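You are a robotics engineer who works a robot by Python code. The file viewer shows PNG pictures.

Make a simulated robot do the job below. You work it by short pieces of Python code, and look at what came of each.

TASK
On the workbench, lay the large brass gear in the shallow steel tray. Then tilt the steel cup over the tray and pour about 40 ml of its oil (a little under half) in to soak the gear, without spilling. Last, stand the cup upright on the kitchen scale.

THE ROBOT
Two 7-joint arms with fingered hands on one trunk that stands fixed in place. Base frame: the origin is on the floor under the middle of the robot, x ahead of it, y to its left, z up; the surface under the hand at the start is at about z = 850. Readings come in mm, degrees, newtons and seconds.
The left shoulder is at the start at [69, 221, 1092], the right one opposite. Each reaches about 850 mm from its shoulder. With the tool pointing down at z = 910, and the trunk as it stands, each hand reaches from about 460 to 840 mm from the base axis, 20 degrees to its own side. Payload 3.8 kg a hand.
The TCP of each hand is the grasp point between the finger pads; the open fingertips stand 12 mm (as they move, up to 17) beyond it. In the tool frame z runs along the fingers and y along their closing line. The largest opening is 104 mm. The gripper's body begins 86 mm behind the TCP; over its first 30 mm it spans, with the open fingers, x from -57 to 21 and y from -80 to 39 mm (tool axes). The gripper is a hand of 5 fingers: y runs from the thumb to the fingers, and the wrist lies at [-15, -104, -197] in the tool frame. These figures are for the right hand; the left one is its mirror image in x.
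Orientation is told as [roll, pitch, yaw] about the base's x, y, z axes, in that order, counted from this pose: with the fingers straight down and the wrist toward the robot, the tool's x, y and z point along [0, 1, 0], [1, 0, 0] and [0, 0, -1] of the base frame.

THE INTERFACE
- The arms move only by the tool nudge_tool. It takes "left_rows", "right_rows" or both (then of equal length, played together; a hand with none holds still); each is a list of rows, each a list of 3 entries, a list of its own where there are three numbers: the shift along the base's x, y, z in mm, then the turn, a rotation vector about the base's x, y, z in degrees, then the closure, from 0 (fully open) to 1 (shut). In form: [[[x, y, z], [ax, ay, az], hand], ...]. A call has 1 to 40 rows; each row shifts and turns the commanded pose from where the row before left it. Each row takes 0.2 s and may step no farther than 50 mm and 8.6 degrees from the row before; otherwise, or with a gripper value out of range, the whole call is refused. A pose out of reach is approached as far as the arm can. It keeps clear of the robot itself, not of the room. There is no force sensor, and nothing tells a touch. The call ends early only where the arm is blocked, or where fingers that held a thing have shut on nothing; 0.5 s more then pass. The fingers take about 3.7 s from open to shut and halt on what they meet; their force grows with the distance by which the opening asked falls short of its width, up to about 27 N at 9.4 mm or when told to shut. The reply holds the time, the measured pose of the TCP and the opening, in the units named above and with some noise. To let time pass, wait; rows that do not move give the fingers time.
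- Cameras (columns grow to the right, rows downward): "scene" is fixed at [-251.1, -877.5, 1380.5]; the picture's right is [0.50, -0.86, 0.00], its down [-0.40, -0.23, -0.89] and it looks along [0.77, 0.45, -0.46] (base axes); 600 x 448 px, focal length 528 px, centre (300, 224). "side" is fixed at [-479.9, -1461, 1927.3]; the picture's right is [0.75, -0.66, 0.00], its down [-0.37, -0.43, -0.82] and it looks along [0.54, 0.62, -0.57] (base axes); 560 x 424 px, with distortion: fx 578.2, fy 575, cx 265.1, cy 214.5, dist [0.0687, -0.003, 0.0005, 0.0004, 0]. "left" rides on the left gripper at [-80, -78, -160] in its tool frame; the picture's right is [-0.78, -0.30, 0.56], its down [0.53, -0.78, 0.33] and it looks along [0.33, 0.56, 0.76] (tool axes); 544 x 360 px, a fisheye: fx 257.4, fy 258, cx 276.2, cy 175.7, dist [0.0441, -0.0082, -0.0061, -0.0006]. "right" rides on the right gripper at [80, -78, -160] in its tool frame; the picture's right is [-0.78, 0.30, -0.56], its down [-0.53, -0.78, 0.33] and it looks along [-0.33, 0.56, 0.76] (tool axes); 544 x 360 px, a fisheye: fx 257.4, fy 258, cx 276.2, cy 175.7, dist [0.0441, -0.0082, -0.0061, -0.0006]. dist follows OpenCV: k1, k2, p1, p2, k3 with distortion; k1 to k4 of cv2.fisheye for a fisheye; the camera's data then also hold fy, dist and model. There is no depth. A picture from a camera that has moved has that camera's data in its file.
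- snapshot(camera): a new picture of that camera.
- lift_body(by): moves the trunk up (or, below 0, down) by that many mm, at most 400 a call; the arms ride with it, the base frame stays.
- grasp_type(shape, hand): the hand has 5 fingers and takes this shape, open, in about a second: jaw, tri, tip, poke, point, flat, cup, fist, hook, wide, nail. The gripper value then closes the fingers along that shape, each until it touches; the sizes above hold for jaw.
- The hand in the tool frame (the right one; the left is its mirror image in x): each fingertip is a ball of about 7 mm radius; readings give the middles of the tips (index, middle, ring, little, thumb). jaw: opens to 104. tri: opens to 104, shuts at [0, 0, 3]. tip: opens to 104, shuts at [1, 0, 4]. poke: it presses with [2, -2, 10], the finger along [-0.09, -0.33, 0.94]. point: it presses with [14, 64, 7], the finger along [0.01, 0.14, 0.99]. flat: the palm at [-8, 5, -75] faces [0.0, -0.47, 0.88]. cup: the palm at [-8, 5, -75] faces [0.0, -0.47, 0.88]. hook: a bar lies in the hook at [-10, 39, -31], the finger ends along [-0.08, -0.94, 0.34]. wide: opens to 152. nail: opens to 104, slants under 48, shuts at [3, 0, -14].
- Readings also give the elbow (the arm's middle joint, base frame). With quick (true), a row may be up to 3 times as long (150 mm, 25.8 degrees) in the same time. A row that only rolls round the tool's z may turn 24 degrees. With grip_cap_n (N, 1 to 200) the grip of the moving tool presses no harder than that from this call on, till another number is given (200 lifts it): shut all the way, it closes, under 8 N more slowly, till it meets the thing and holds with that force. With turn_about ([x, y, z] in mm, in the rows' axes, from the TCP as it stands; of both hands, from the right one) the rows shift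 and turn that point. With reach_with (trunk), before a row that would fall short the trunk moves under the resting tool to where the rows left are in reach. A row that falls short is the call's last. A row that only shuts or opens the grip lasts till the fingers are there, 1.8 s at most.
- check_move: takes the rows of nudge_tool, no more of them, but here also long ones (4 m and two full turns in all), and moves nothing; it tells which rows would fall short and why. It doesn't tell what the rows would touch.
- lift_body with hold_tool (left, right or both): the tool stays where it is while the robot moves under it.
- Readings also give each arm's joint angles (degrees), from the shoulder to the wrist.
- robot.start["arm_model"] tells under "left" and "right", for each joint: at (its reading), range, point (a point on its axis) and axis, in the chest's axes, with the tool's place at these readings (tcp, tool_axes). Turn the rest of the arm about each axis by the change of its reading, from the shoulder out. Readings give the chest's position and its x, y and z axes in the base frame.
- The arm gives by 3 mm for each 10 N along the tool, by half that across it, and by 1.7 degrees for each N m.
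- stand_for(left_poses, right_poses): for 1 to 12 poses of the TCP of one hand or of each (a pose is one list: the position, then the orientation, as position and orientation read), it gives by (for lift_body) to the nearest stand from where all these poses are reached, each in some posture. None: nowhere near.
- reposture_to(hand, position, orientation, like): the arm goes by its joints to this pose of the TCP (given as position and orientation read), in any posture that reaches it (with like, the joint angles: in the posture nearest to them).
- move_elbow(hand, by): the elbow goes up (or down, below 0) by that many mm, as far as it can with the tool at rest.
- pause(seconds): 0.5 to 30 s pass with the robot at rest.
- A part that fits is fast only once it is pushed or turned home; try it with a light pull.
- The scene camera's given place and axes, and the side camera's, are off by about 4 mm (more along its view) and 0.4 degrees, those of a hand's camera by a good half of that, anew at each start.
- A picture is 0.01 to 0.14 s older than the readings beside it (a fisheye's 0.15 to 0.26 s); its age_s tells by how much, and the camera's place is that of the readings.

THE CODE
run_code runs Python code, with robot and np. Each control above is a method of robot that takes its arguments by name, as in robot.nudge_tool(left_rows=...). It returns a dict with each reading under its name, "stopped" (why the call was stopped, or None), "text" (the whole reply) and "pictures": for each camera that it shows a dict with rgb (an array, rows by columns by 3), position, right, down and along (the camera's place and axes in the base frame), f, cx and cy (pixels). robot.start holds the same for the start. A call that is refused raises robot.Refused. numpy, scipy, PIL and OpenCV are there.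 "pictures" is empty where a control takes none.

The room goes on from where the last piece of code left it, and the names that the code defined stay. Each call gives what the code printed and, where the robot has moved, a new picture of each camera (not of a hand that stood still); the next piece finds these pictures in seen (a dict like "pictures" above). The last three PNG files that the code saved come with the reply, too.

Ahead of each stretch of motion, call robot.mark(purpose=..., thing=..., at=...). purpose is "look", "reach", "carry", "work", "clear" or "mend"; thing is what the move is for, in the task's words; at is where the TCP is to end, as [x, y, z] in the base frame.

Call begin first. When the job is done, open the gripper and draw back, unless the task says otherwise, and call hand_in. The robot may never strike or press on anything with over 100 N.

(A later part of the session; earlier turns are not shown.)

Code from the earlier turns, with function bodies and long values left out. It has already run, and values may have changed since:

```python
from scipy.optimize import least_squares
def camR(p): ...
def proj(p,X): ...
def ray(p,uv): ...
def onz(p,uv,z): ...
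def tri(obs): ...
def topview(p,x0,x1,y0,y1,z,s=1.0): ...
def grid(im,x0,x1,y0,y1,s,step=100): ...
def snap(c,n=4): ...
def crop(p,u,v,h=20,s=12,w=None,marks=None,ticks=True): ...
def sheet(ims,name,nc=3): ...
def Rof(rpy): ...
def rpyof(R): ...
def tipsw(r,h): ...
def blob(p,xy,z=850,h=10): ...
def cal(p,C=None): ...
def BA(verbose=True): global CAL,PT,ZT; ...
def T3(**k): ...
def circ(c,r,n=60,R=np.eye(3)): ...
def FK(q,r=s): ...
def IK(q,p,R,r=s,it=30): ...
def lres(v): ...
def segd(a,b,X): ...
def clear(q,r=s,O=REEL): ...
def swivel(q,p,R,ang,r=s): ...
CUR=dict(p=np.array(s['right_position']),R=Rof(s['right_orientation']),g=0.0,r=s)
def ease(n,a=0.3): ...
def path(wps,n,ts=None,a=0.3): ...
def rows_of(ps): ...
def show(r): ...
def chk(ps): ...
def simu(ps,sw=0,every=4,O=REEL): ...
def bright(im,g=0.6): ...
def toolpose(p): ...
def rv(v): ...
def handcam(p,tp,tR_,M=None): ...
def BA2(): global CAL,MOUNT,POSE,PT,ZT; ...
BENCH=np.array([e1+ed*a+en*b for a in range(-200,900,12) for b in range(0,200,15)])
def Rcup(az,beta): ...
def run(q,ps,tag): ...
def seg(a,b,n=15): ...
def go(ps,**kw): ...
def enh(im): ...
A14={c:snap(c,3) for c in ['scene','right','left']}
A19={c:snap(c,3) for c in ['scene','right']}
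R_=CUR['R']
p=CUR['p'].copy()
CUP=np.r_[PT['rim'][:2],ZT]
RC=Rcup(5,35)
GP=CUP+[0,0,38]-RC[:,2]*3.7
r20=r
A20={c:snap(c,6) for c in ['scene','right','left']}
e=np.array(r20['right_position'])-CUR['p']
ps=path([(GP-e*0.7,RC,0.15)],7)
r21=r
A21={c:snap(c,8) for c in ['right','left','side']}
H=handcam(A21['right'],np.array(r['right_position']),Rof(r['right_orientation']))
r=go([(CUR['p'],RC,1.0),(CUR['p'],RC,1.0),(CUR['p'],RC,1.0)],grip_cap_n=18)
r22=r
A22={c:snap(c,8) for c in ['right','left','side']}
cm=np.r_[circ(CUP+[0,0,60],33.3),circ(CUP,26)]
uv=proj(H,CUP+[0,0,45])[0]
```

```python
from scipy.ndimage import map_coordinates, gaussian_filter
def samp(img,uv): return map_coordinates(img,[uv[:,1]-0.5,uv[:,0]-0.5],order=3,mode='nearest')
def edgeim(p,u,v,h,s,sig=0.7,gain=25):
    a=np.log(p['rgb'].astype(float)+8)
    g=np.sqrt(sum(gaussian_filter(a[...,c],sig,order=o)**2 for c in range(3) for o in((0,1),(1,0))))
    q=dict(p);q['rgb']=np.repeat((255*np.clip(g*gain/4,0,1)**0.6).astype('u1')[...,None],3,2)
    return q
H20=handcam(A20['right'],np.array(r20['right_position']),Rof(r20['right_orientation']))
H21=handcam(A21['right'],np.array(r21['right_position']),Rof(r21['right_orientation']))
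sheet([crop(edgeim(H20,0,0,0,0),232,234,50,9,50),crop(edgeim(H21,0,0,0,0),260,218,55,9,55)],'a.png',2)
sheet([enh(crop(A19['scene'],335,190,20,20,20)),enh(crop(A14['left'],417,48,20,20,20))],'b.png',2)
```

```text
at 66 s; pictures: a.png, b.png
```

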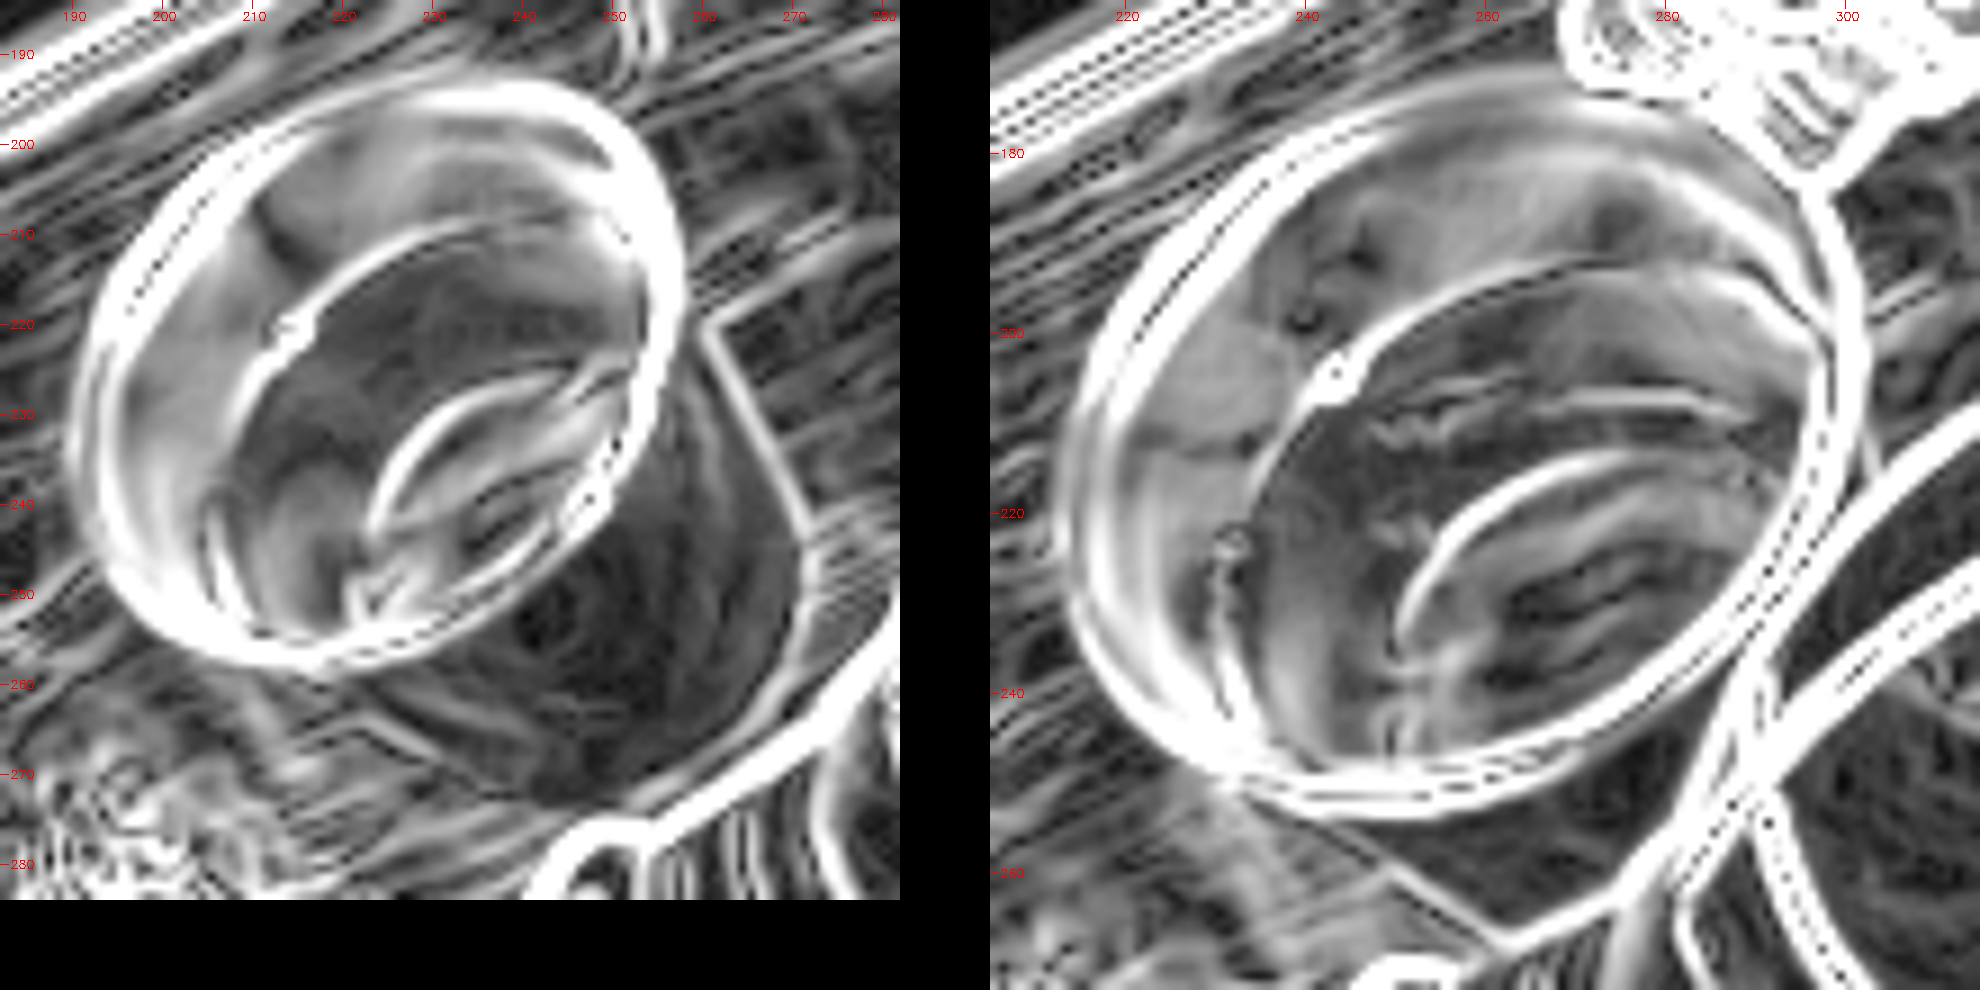

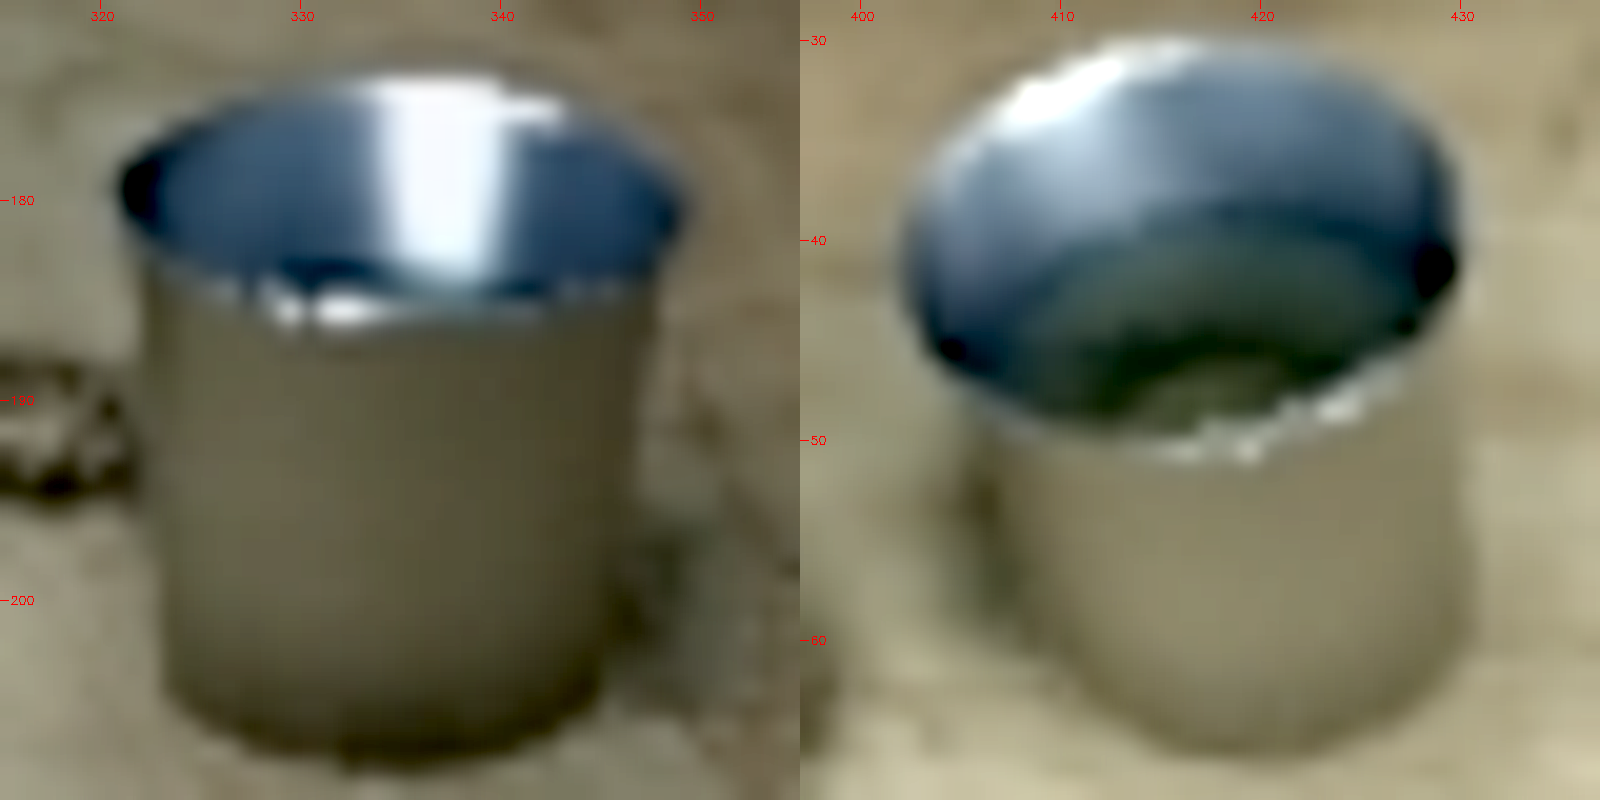

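```python
f21=lambda L:np.array([((x-990)/9+205,y/9+163) for x,y in L]);f20=lambda L:np.array([(x/9+182,y/9+184) for x,y in L])
rim21=f21([(1060,500),(1063,440),(1090,345),(1190,205),(1340,110),(1430,80),(1520,70),(1835,240),(1855,350),(1850,420),(1812,545),(1720,672),(1600,765),(1500,803),(1400,815),(1300,805),(1200,768),(1120,700),(1075,610)])
oil21=f21([(1222,610),(1228,550),(1255,480),(1300,410),(1380,335),(1450,292),(1530,268),(1650,268),(1730,290),(1790,330),(1228,680),(1248,735)])
wall21=f21([(1300,820),(1400,878),(1500,940),(1868,440),(1878,480)])
rim20=f20([(72,430),(85,350),(135,250),(230,155),(340,95),(450,72),(570,95),(640,160),(675,260),(668,360),(620,490),(520,600),(420,655),(320,675),(210,655),(130,600),(85,520)])
oil20=f20([(212,530),(225,450),(250,380),(330,295),(400,245),(470,222),(222,580),(245,620)])
wall20=f20([(710,335),(760,425),(805,520),(370,722),(435,755)]);base20=f20([(812,590),(790,670),(745,735),(660,793),(560,805)])
def cres(H,uvs,c,r,n=np.array([0,0,1.])):
    o=[]
    for uv in uvs:
        d=ray(H,uv);X=H['position']+d*((c-H['position'])@n)/(d@n);o.append(np.linalg.norm(X-c)-r)
    return np.array(o)
for H,rim,oil,wall in((H20,rim20,oil20,wall20),(H21,rim21,oil21,wall21)):
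    o=least_squares(lambda v:cres(H,rim,np.r_[v[:2],ZT+60],v[2]),[748,-376,33]);c=o.x;print('rim',c,o.fun.std())
    o=least_squares(lambda v:cres(H,oil,np.r_[c[:2],ZT+v[0]],v[1]),[38,27]);print(' oil z,r',o.x,o.fun)
    for uv in wall:
        d=ray(H,uv);t=np.linspace(100,350,2500);X=H['position']+np.outer(t,d);rr=np.linalg.norm(X[:,:2]-c[:2],axis=1);i=np.argmin(rr-0.07*(X[:,2]-ZT));print('  wall',round(X[i,2]-ZT,1),round(rr[i],2))
    if H is H20: print(' base',cres(H,base20,np.r_[c[:2],ZT+1],0))
C19s=cal(A19['scene']);cs=onz(C19s,(335.05,180),ZT+60)
for uv in[(322.0,183),(322.4,190),(322.8,197),(323.2,204),(347.9,183),(347.0,190),(346,197),(345.1,204)]:
    d=ray(C19s,uv);t=np.linspace(1100,1350,2500);X=C19s['position']+np.outer(t,d);rr=np.linalg.norm(X[:,:2]-cs[:2],axis=1);i=np.argmin(rr);print('scene wall',round(X[i,2]-ZT,1),round(rr[i],2))
```

```text
rim [ 748.28 -375.7    34.33] 0.6530785348042111
 oil z,r [40.03 28.68] [ 0.27 -0.21  0.48 -0.53  0.08  0.    0.15 -0.25]
  wall 33.0 29.43
  wall 13.9 28.06
  wall -8.3 25.58
  wall 24.6 27.91
  wall 10.8 26.33
 base [27.15 27.35 27.38 27.   25.82]
rim [ 748.12 -374.88   33.91] 0.8599155359575908
 oil z,r [39.34 28.39] [ 0.05  0.21  0.05  0.06  0.04  0.28 -0.07 -0.66 -0.42 -0.27  0.27  0.47]
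  wall 39.6 30.34
  wall 22.0 28.07
  wall 1.3 25.83
  wall 36.3 29.16
  wall 30.1 28.55
scene wall 51.9 29.49
scene wall 34.4 28.17
scene wall 16.7 26.84
scene wall -1.2 25.48
scene wall 54.0 29.43
scene wall 36.5 28.17
scene wall 18.7 26.66
scene wall 0.8 25.36
at 66 s; pictures: none, as the robot has not moved
```

```python
ZP=[1,39.5,54,57,59,60];RP=[25.2,28.3,29.5,30.3,31.6,33]
zz=np.arange(1.05,60,0.1);rz=np.interp(zz,ZP,RP)
def vol(h,th):
    t=np.tan(np.radians(th))
    if t<1e-4: return (np.pi*rz**2*(zz<h)).sum()*0.1/1000
    a=np.clip((zz-h)/t/rz,-1,1);return (rz**2*(np.arccos(a)-a*np.sqrt(1-a*a))).sum()*0.1/1000
V0=vol(39.5,0);print(V0,[(h,round(vol(h,0),1)) for h in(20,22,23,24,26)])
for th in(28,32,36,40,44,46,48,50,52,54):
    t=np.tan(np.radians(th));print(th,[round(V0-vol(h,th),1) for h in((zz-rz*t).max(),60-33*t,60-30*t)])
R22=Rof(r22['right_orientation']);RIMT=R22.T@(np.array([748.1,-376.3,ZT+60])-r22['right_position']);print(RIMT)
def pourpose(az,phi,th,lip):
    d=np.array([np.cos(np.radians(az+phi)),np.sin(np.radians(az+phi)),0]);Ru=Rcup(az,35);Q=rv(th*np.cross([0,0,1],d))
    return np.array(lip)-Q@(Ru@RIMT+33*d),Q@Ru,1.0
q22=np.array(r22['right_joint angles'])
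for az in(-20,-10,5,20,35):
  for phi in(20,35):
    d=np.array([np.cos(np.radians(az+phi)),np.sin(np.radians(az+phi))]);L=np.array([486,-420])-12*d
    ps=seg((CUR['p'],RC),(CUR['p']+[0,0,35],RC),4)+seg((CUR['p']+[0,0,35],RC),pourpose(az,phi,10,[*L,940])[:2])+[pourpose(az,phi,th,[*L,940-(th-10)*0.7]) for th in range(10,56,3)]
    q=q22;Lq=[]
    for P,Q,g in ps: q,e=IK(q,P,Q);b=clear(q,O=BENCH);Lq.append([*q,b['elbow'],b['fore1'],e])
    Lq=np.array(Lq);print(az,phi,'J4max',Lq[:,3].max().round(0),'J6min',Lq[:,5].min().round(0),'J2',Lq[:,1].min().round(0),'bench',Lq[:,7:9].min().round(0),q.round(0))
```

```text
86.64508808061375 [(20, np.float64(40.3)), (22, np.float64(44.8)), (23, np.float64(47.0)), (24, np.float64(49.3)), (26, np.float64(54.0))]
28 [np.float64(-8.4), np.float64(-8.4), np.float64(-12.6)]
32 [np.float64(-0.9), np.float64(-0.9), np.float64(-5.7)]
36 [np.float64(7.1), np.float64(7.1), np.float64(1.6)]
40 [np.float64(15.4), np.float64(15.8), np.float64(9.5)]
44 [np.float64(24.4), np.float64(25.2), np.float64(18.2)]
46 [np.float64(29.3), np.float64(30.3), np.float64(22.8)]
48 [np.float64(34.2), np.float64(35.5), np.float64(27.7)]
50 [np.float64(39.1), np.float64(40.5), np.float64(32.7)]
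52 [np.float64(43.8), np.float64(45.3), np.float64(37.5)]
54 [np.float64(48.3), np.float64(49.9), np.float64(42.2)]
[18.9   0.73 -8.78]
-20 20 J4max 141.0 J6min -115.0 J2 -4.0 bench 31.0 [  39.   -4.    9.  116.  -73. -115.   45.]
-20 35 J4max 140.0 J6min -115.0 J2 10.0 bench 31.0 [  29.   10.   -1.  121.  -65. -115.   53.]
-10 20 J4max 144.0 J6min -115.0 J2 3.0 bench 31.0 [  35.    3.    8.  122.  -61. -115.   41.]
-10 35 J4max 143.0 J6min -115.0 J2 13.0 bench 31.0 [  24.   21.   -1.  127.  -49. -115.   54.]
5 20 J4max 144.0 J6min -115.0 J2 13.0 bench 31.0 [  28.   16.    8.  129.  -39. -115.   40.]
5 35 J4max 143.0 J6min -112.0 J2 13.0 bench 31.0 [  14.   43.    2.  134.  -19. -112.   67.]
20 20 J4max 140.0 J6min -111.0 J2 13.0 bench 31.0 [  13.   53.   10.  133.    8. -111.   67.]
20 35 J4max 140.0 J6min -95.0 J2 13.0 bench 31.0 [ -0.  48.  17. 138.  -4. -95.  65.]
35 20 J4max 134.0 J6min -94.0 J2 13.0 bench 31.0 [ -2.  56.  26. 134.  21. -94.  59.]
35 35 J4max 137.0 J6min -76.0 J2 13.0 bench 31.0 [-10.  45.  30. 137.   9. -76.  53.]
at 66 s; pictures: none, as the robot has not moved
```

```python
AZ,PHI=25,32
dP=np.array([np.cos(np.radians(AZ+PHI)),np.sin(np.radians(AZ+PHI)),0]);LIP=np.array([484,-420,0])-12*dP
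robot.mark(purpose='carry',thing='steel cup',at=[float(x) for x in pourpose(AZ,PHI,20,LIP+[0,0,934])[0].round()])
r=go(path([(CUR['p']+[-3,0,22],RC,1.0)],6,a=0.5));r23=r
A23={c:snap(c,6) for c in ['right','left','side']}
sheet([bright(crop(A['right'],260,218,60,8,60)) for A in(A22,A23)],'a.png',2)
```

```text
t 67.9 stopped None
  right_position [742.2, -375.5, 911.1]
  right_orientation [55.0, 0.0, -84.8]
  right_width 51.8
  right_fingertips [[9.1, 34.7, 3.9], [-8.3, 33.9, 3.7], [-24.9, -5.2, -65.1], [-36.4, -7.1, -69.5], [-0.6, -34.1, 3.0]]
  right_joint angles [48.4, 12.7, -2.3, 82.8, -23.2, -67.2, 103.1]
  right_elbow [262.8, -284.5, 880.8]
  chest position [30.7, -0.0, 1099.3]
  cmd [ 743.43 -376.14  912.01] [ 55.   0. -85.]
  + right joints allow a turn about the tool's z of [130.0, -360.0]
at 68 s; pictures: scene, right, side, a.png
```

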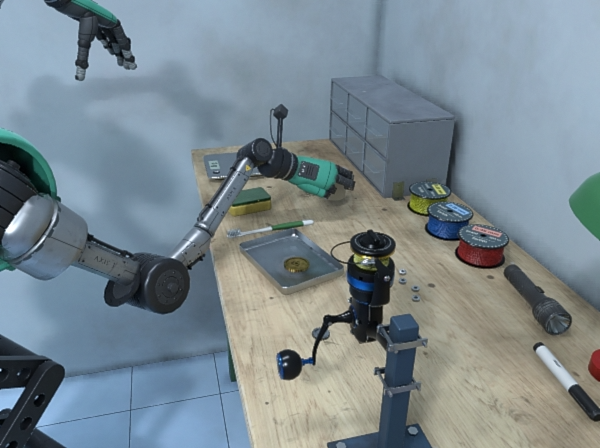

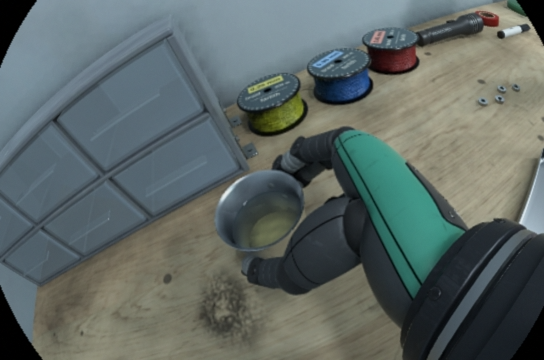

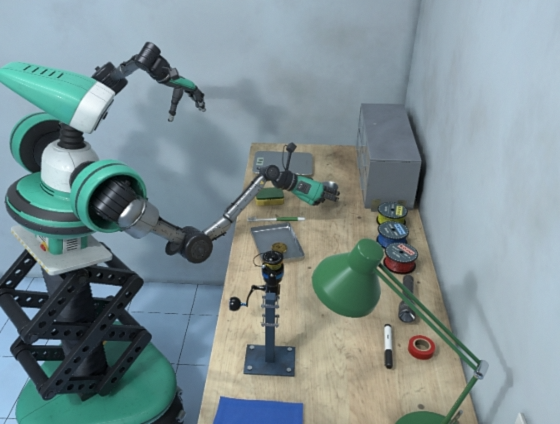

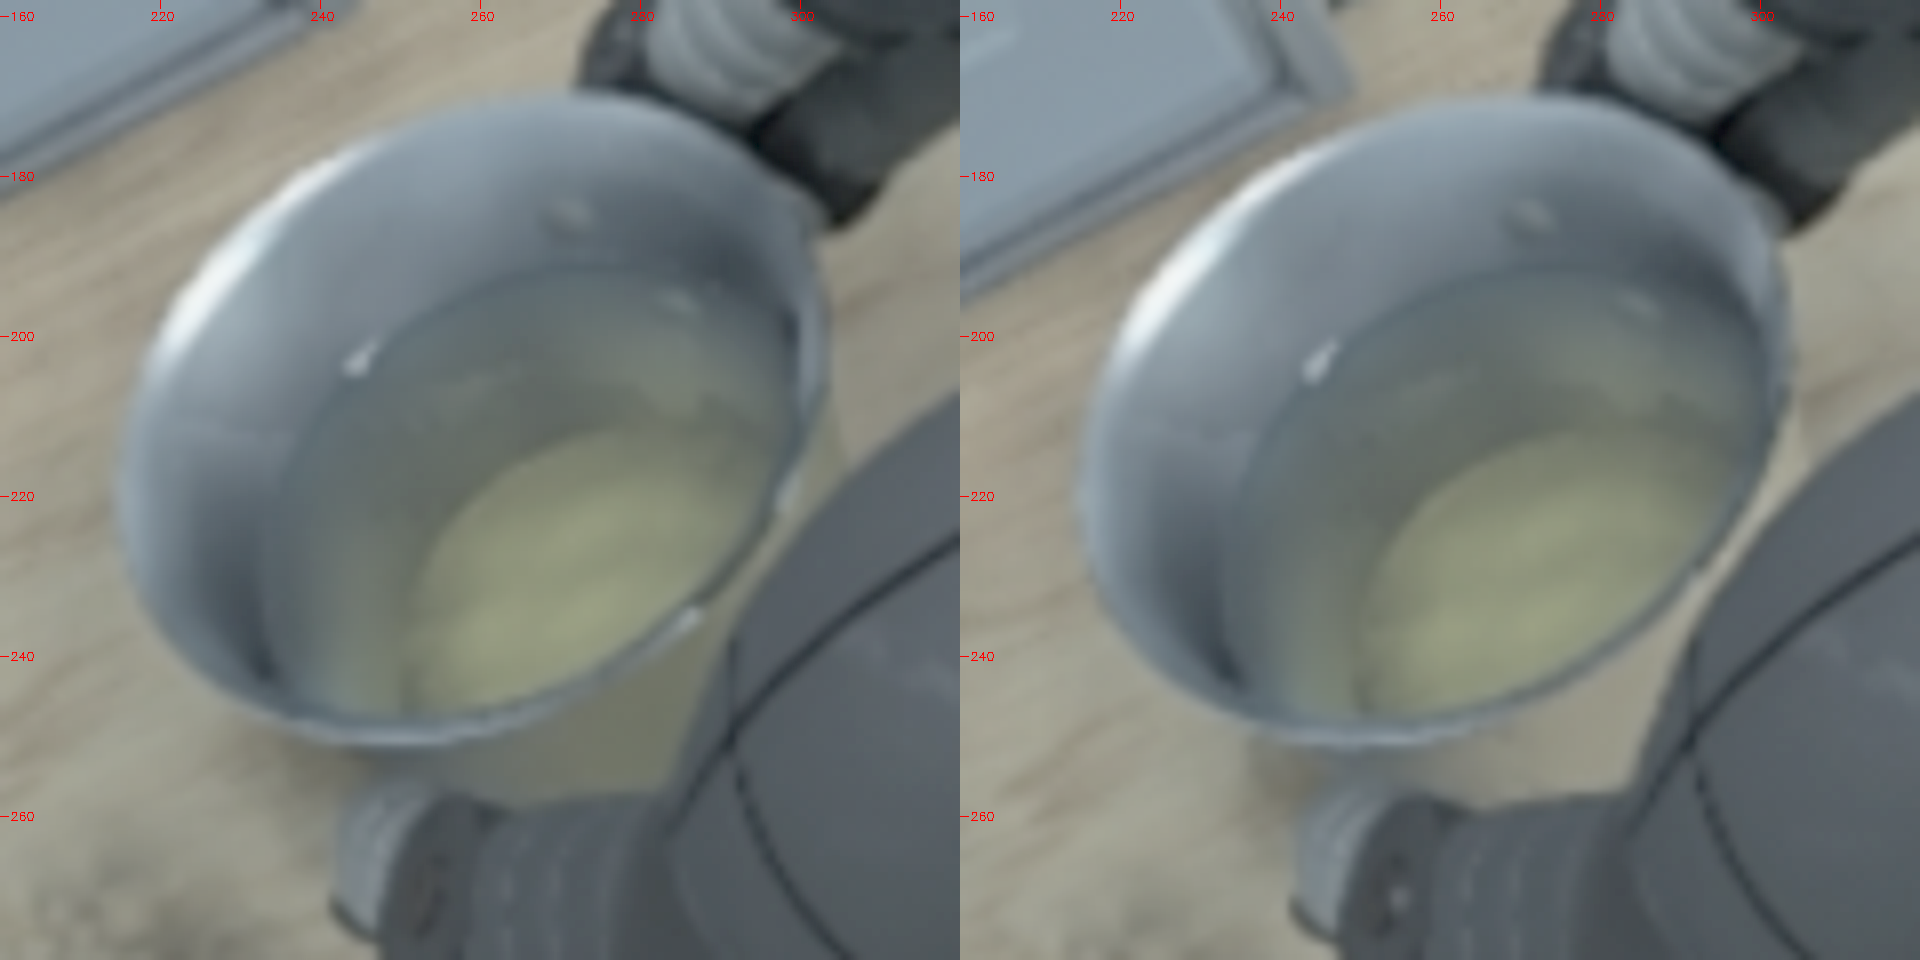

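```python
def lipz(th): t=np.radians(th);return np.interp(th,[0,18,32],[882,877,870])+60*np.cos(t)-7*np.sin(t)
PP=lambda th:pourpose(AZ,PHI,th,LIP+[0,0,lipz(th)])
e=PP(18);m=PP(0)
W=[(np.array([690,-388,922.]),Rcup(9,35),1.0),(np.r_[(m[0]*0.7+CUR['p']*0.3)[:2],923],Rcup(20,35),1.0),e]
ps=path(W,24,a=0.4)
chk(ps);run(np.array(r23['right_joint angles']),ps,'carry')
print(np.round([np.degrees(np.arccos((Q@RC.T)[2,2])) for P,Q,g in ps],1))
r=go(ps);r24=r
A24={c:snap(c,6) for c in ['right','left','scene']}
sheet([bright(crop(A24['right'],260,218,60,8,60)),crop(A24['scene'],285,225,50,9,55)],'a.png',2)
```

```text
max step 17.9 3.2 24
every row is in reach
right fingertips at the last pose, as now bent (base frame): [[476.0, -488.0, 932.0], [464.0, -495.0, 921.0], [393.0, -480.0, 957.0], [382.0, -485.0, 953.0], [439.0, -432.0, 916.0]]
carry [-74.  67.  -0. 188.  42.  36.] [ -7.  29.  40. 137.  24. -74.  66.] [  12. -377.  851.] [ 274. -410. 1047.]
[ 0.   0.   0.   0.1  0.1  0.1  0.2  0.7  1.4  2.2  2.7  3.   2.9  2.1  0.6  1.7  4.7  7.8 10.8 13.4 15.4 16.9 17.7 18. ]
t 73.1 stopped None
  right_position [453.5, -462.5, 924.4]
  right_orientation [39.3, -9.3, -63.4]
  right_width 51.8
  right_fingertips [[9.1, 34.7, 3.9], [-7.9, 33.8, 4.3], [-25.7, -4.6, -65.5], [-36.4, -7.1, -69.5], [-0.6, -34.1, 3.0]]
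  right_joint angles [-5.9, 28.6, 40.3, 137.4, 24.4, -75.5, 65.9]
  right_elbow [15.5, -378.6, 847.4]
  chest position [30.6, -0.1, 1099.0]
  cmd [ 453.37 -462.47  923.42] [ 39.59  -9.42 -63.72]
  + right joints allow a turn about the tool's z of [90.0, -240.0]
at 73 s; pictures: scene, right, side, a.png
```

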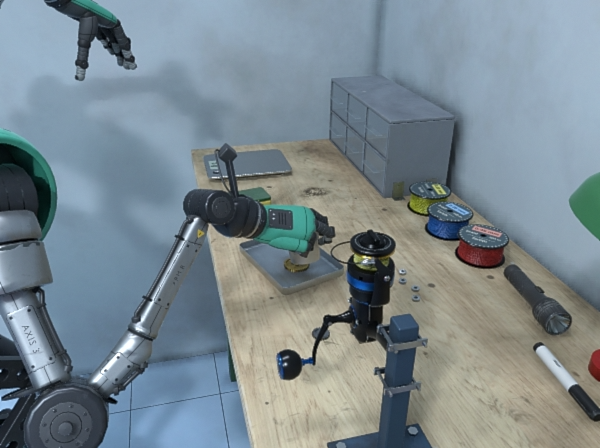

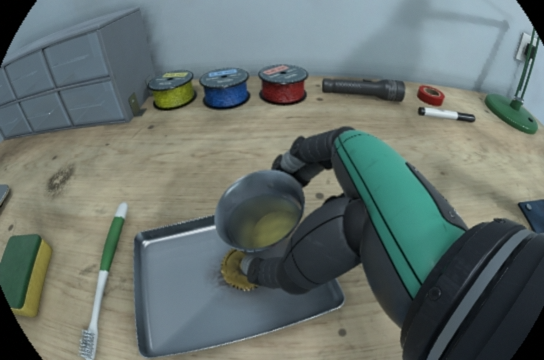

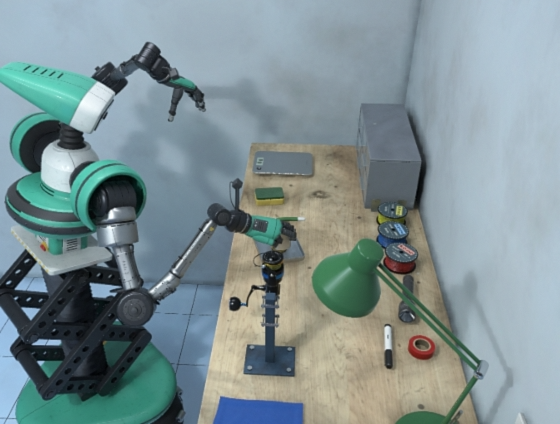

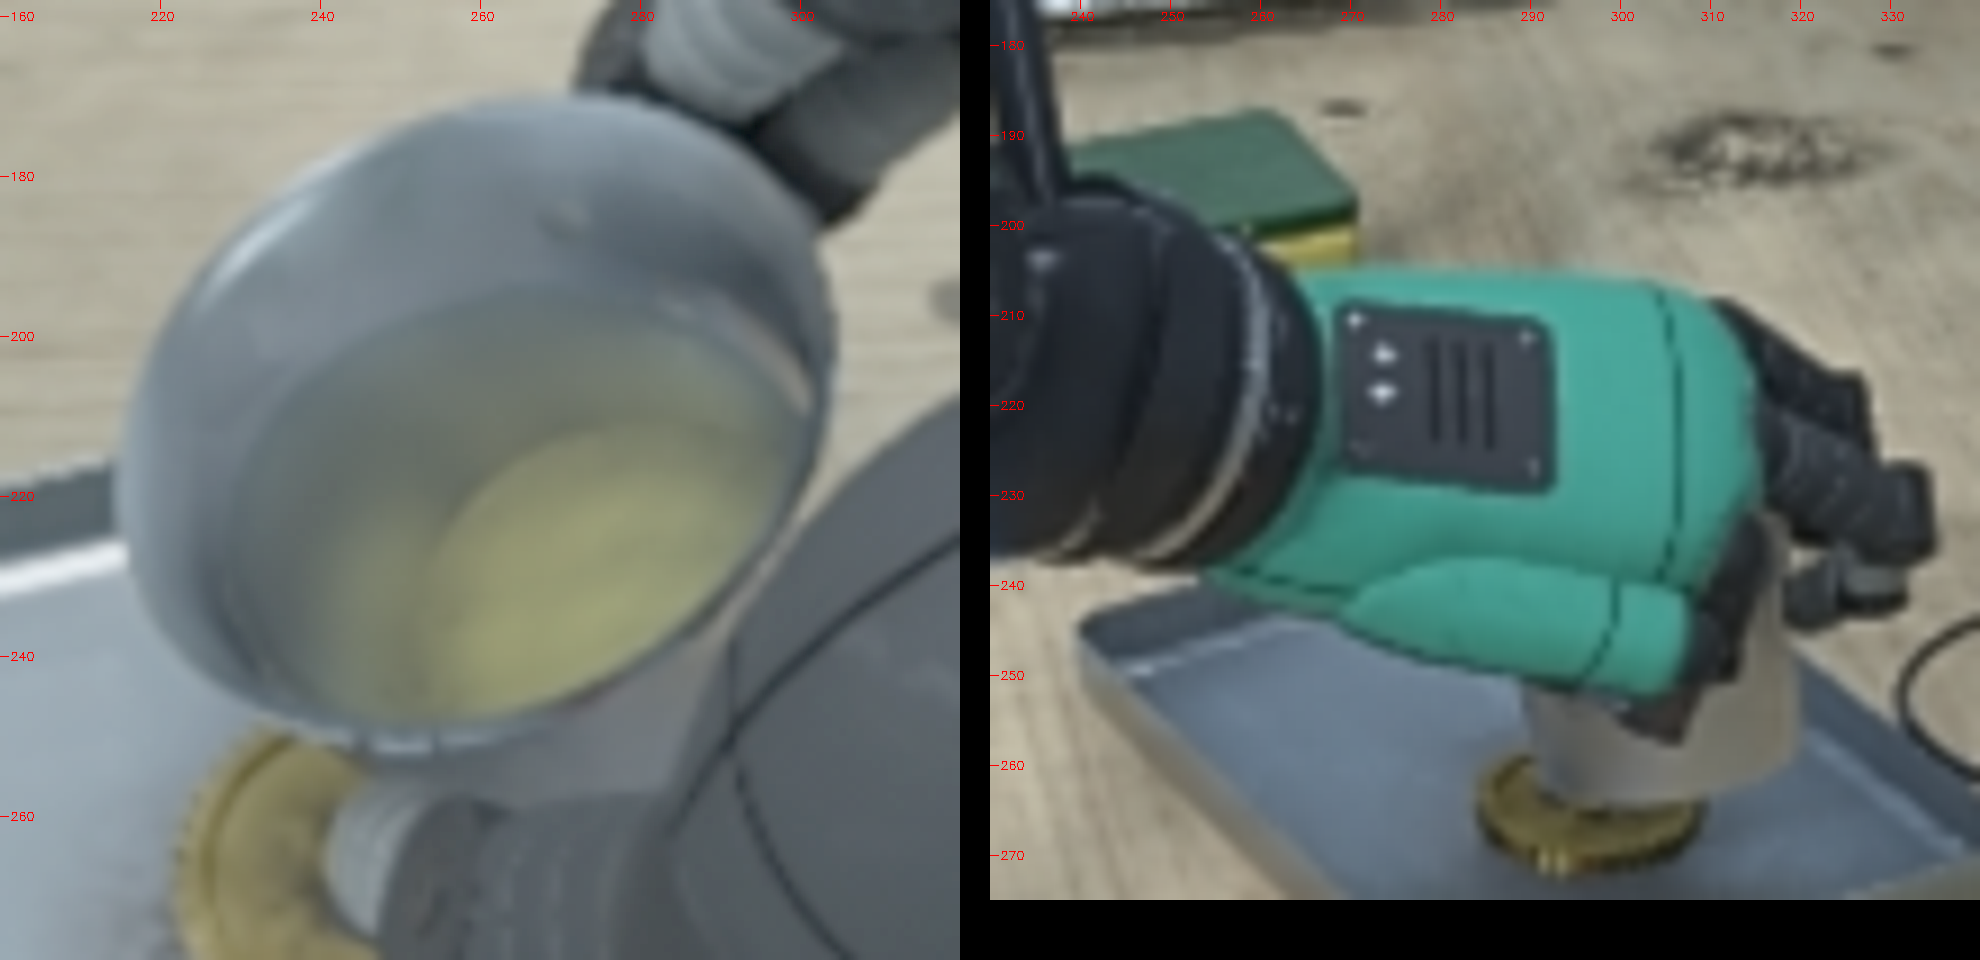

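```python
HT=handcam(A24['right'],np.zeros(3),np.eye(3))
AXT=R22.T@np.array([0,0,1.])
def basis(n):
    a=np.cross(n,[0,1,0]);a/=np.linalg.norm(a);return np.c_[a,np.cross(n,a),n]
def fitrim(uvs,free=True,rr=33.7):
    def f(v):
        n=AXT+basis(AXT)@[v[3],v[4],0];n/=np.linalg.norm(n);X=proj(HT,circ(v[:3],rr,1440,basis(n)))
        c=X.mean(0);o=[]
        for uv in uvs:
            D=np.linalg.norm(X-uv,axis=1);i=D.argmin();t=X[(i+1)%1440]-X[i-1];t/=np.linalg.norm(t);o.append(t[0]*(uv-X[i])[1]-t[1]*(uv-X[i])[0])
        return np.r_[o,v[3:]*(0.1 if free else 1000)]
    o=least_squares(f,np.r_[RIMT,0,0]);v=o.x;n=AXT+basis(AXT)@[v[3],v[4],0]
    print('rim',v[:3],np.degrees(v[3:]),o.fun.std());return v[:3],n/np.linalg.norm(n)
c8=lambda L,x0=0:np.array([((x-x0)/8+200,y/8+158) for x,y in L])
rim22=c8([(116,490),(135,385),(175,295),(260,200),(370,135),(470,103),(580,90),(680,108),(755,147),(815,240),(832,340),(800,490),(705,615),(560,705),(400,746),(280,727),(180,660),(130,575)])
rim23=c8([(1078,490),(1097,385),(1137,295),(1222,200),(1330,137),(1430,105),(1545,92),(1640,108),(1717,147),(1778,240),(1795,340),(1765,490),(1668,615),(1520,707),(1360,747),(1240,727),(1142,660),(1092,575)],960)
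rim24=c8([(114,500),(135,395),(180,305),(260,205),(370,137),(470,103),(570,93),(680,108),(760,150),(822,245),(839,340),(812,490),(712,622),(565,718),(400,757),(280,735),(180,670),(130,590)])
for L in(rim21,rim22,rim23,rim24): fitrim(L);RT,NT=fitrim(L,False)
def oilline(r,V,RT,NT):
    R=Rof(r['right_orientation']);up=R.T@[0,0,1];th=np.degrees(np.arccos(up@NT));e=-(up-(up@NT)*NT);e/=np.linalg.norm(e);f=np.cross(NT,e)
    from scipy.optimize import brentq
    h=brentq(lambda h:vol(h,th)-V,-40,70);out=[]
    for a in np.linspace(0,2*np.pi,72,endpoint=False):
        z=h
        for i in range(12): rr=np.interp(z,ZP,RP);z=h+rr*np.cos(a)*np.tan(np.radians(th))
        if 1<=z<=60.5: out.append(RT+NT*(z-60)+rr*(np.cos(a)*e+np.sin(a)*f))
    return th,np.array(out)
ims=[]
for A,r_,L in((A23,r23,rim23),(A24,r24,rim24)):
    RT,NT=fitrim(L,False);th,X=oilline(r_,V0,RT,NT);print(th)
    ims.append(bright(crop(A['right'],260,218,60,8,60,proj(HT,np.r_[X,circ(RT,33.7,40,basis(NT))]))))
sheet(ims,'a.png',2)
```

```text
rim [16.31  1.41 -3.61] [-4.11  3.49] 0.3054390573643524
rim [18.61 -0.86 -8.87] [-0.01  0.01] 0.998413308164419
rim [17.25  1.55 -8.47] [-0.67  0.47] 0.3356404054592126
rim [17.59  1.2  -9.18] [-0.  0.] 0.37436032220671106
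rim [17.06  1.53 -8.68] [-0.81  0.28] 0.36733108649893514
rim [17.4   1.17 -9.34] [-0.  0.] 0.40546428586194794
rim [ 17.46   0.29 -10.16] [-0.33  0.65] 0.27985117477005883
rim [ 17.72   0.03 -10.76] [-0.  0.] 0.31761810181103334
rim [17.4   1.17 -9.34] [-0.  0.] 0.40546428586194794
0.0023138599994749496
rim [ 17.72   0.03 -10.76] [-0.  0.] 0.31761810181103334
18.1881158873165
at 73 s; pictures: a.png
```

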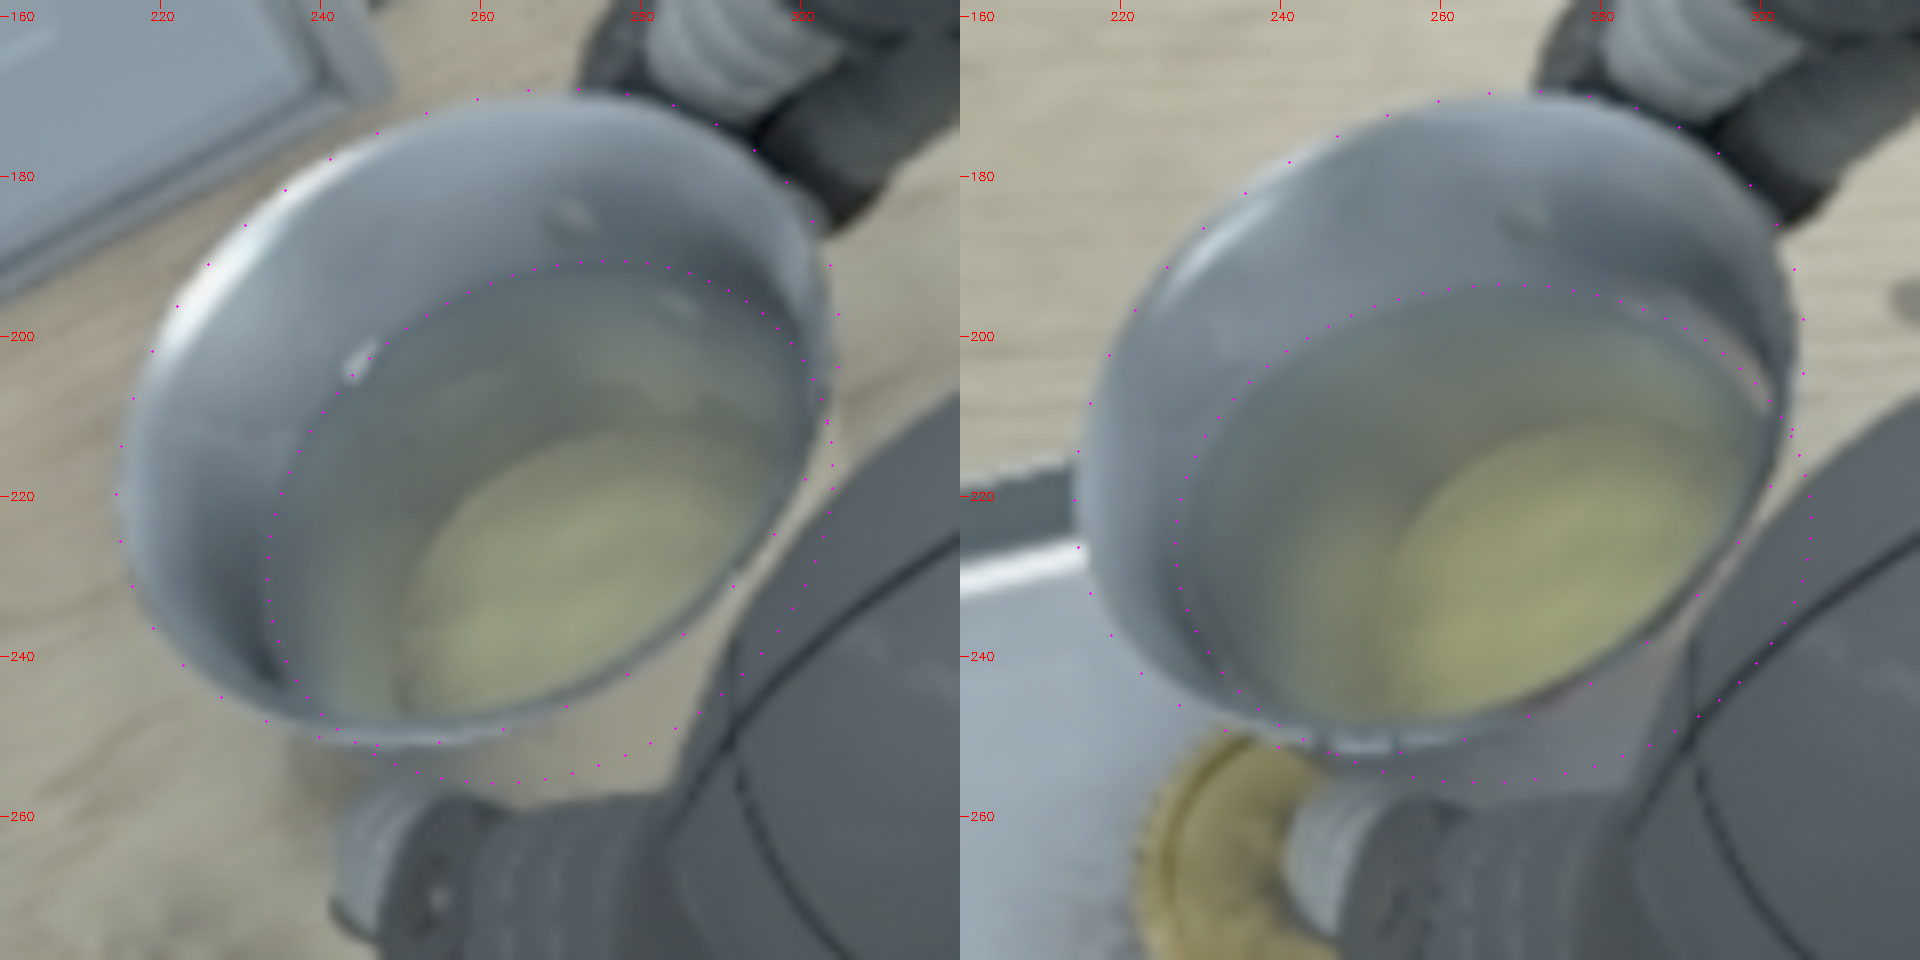

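```python
robot.mark(purpose='work',thing='steel cup',at=[float(x) for x in PP(50)[0].round()])
ths=[19,20.8,22.8,24.8,26.6,28.2,29.5]+list(np.linspace(30.5,44.6,18))+[45]
ps=[PP(t) for t in ths]
print(robot.check_move(right_rows=rows_of(ps))['text'][:40])
r=go(ps);r25=r
A25={c:snap(c,6) for c in ['right','left','scene']}
def ov(A,r_,Vs,RT,NT):
    X=np.vstack([oilline(r_,V,RT,NT)[1] for V in Vs]+[circ(RT,33.7,40,basis(NT))]);print('tilt',oilline(r_,50,RT,NT)[0])
    return [bright(crop(A['right'],260,218,60,8,60)),bright(crop(A['right'],260,218,60,8,60,proj(HT,X)))]
sheet(ov(A25,r25,[V0-20,V0-40],RT,NT),'a.png',2)
```

```text
every row is in reach
right fingertips a
t 78.7 stopped None
  right_position [453.1, -462.2, 917.5]
  right_orientation [14.8, -21.8, -56.8]
  right_width 51.0
  right_fingertips [[7.8, 34.3, 3.8], [-9.1, 33.1, 4.4], [-26.2, -4.2, -64.7], [-36.4, -7.1, -69.5], [-1.3, -35.2, 3.5]]
  right_joint angles [-5.7, 42.8, 27.5, 138.4, 7.3, -86.4, 64.4]
  right_elbow [30.1, -428.7, 887.9]
  chest position [30.6, -0.1, 1099.1]
  cmd [ 453.67 -462.01  918.22] [ 14.7  -22.01 -56.84]
  + right joints allow a turn about the tool's z of [210.0, -260.0]
tilt 44.83248022199774
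at 79 s; pictures: scene, right, side, a.png
```

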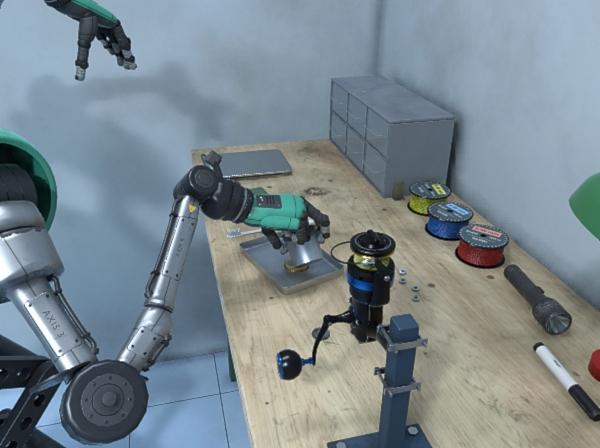

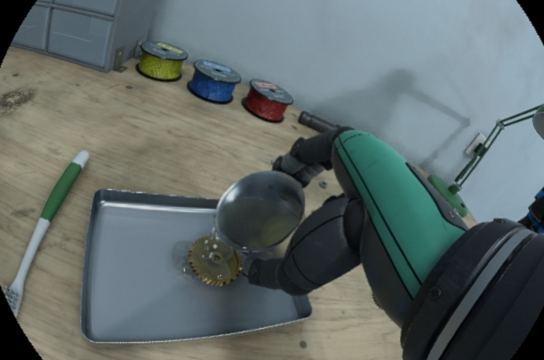

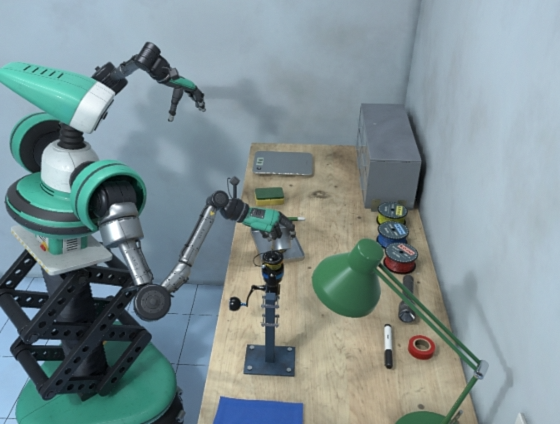

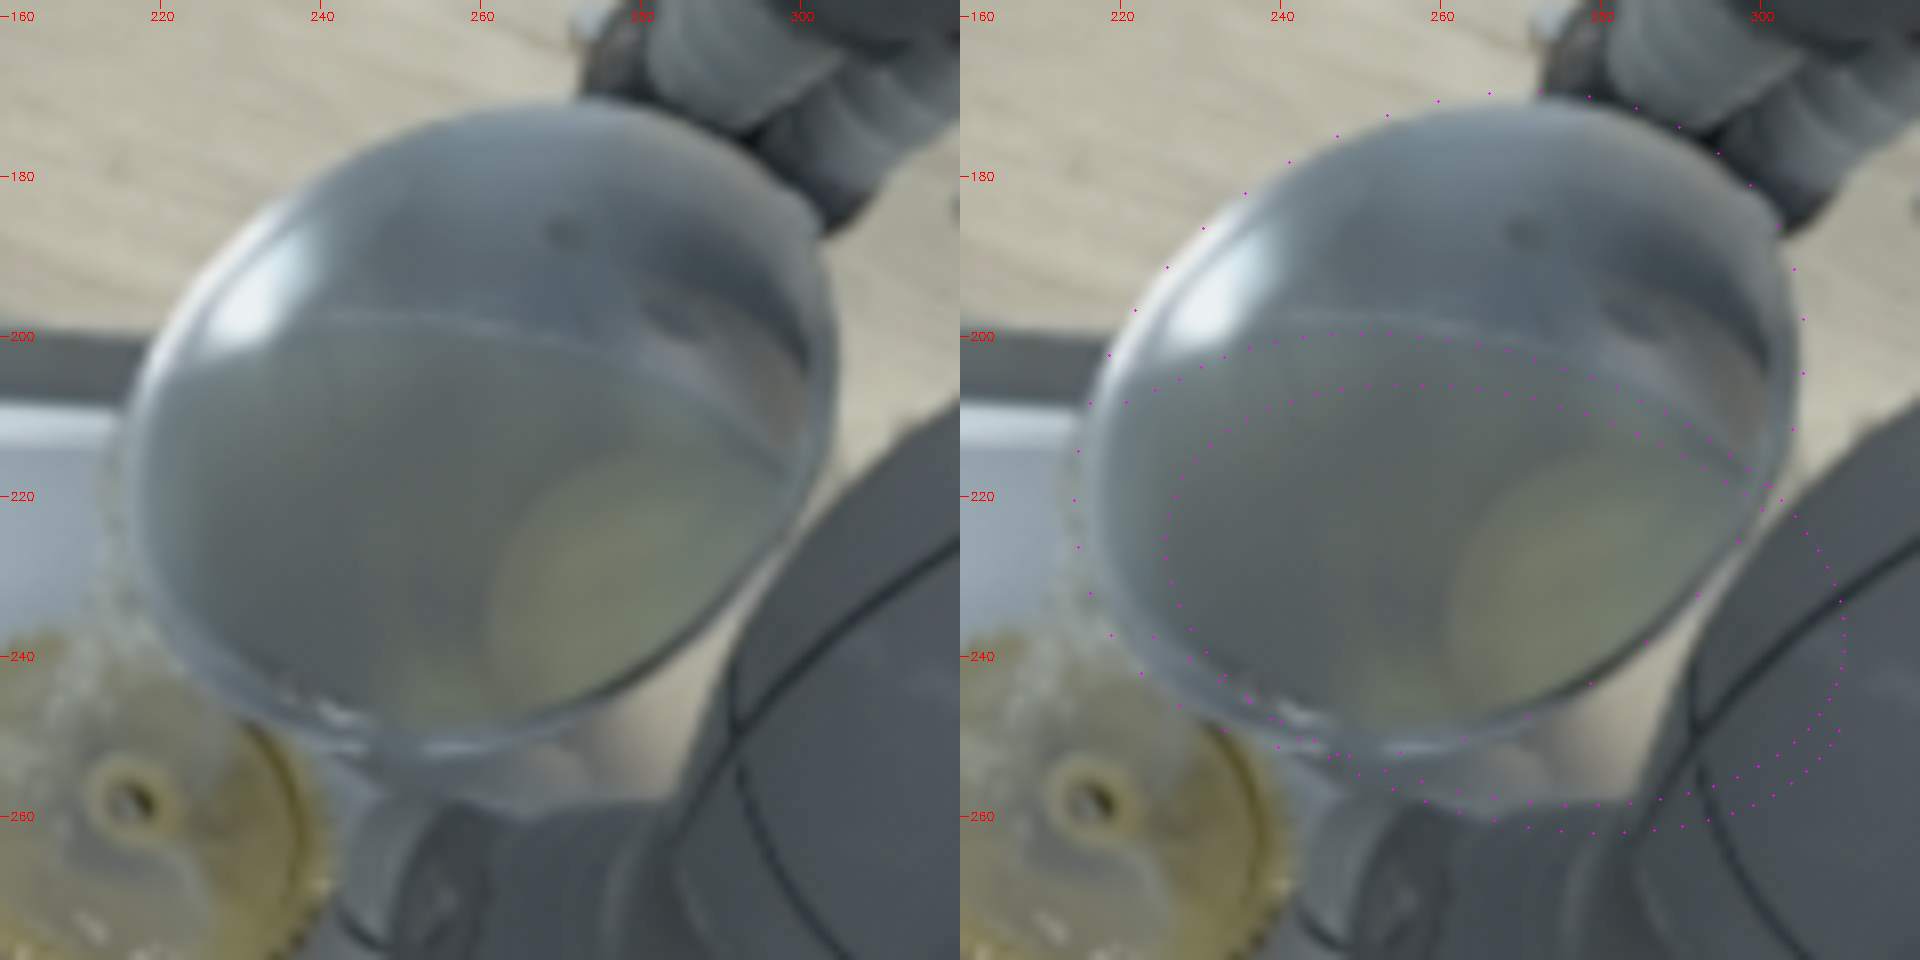

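```python
r=robot.pause(seconds=2.0);CUR['r']=r;show(r);r26=r
A26={c:snap(c,4) for c in ['right','left']}
sheet(ov(A26,r26,[V0-20,V0-40],RT,NT),'a.png',2)
sheet([bright(crop(A26['right'],200,265,85,6,125)),crop(A26['left'],505,125,42,8,39)],'b.png',2)
```

```text
t 84.7 stopped None
  right_position [453.2, -462.1, 917.7]
  right_orientation [14.9, -21.7, -56.9]
  right_width 51.1
  right_fingertips [[7.8, 34.3, 3.8], [-8.4, 33.6, 3.3], [-26.2, -4.2, -64.7], [-36.4, -7.1, -69.5], [0.6, -35.4, 2.3]]
  right_joint angles [-5.7, 42.8, 27.5, 138.4, 7.4, -86.4, 64.4]
  right_elbow [30.1, -428.7, 887.9]
  chest position [30.6, -0.1, 1099.1]
  cmd [ 453.67 -462.01  918.22] [ 14.7  -22.01 -56.84]
tilt 44.70722130535945
at 85 s; pictures: scene, side, a.png
```

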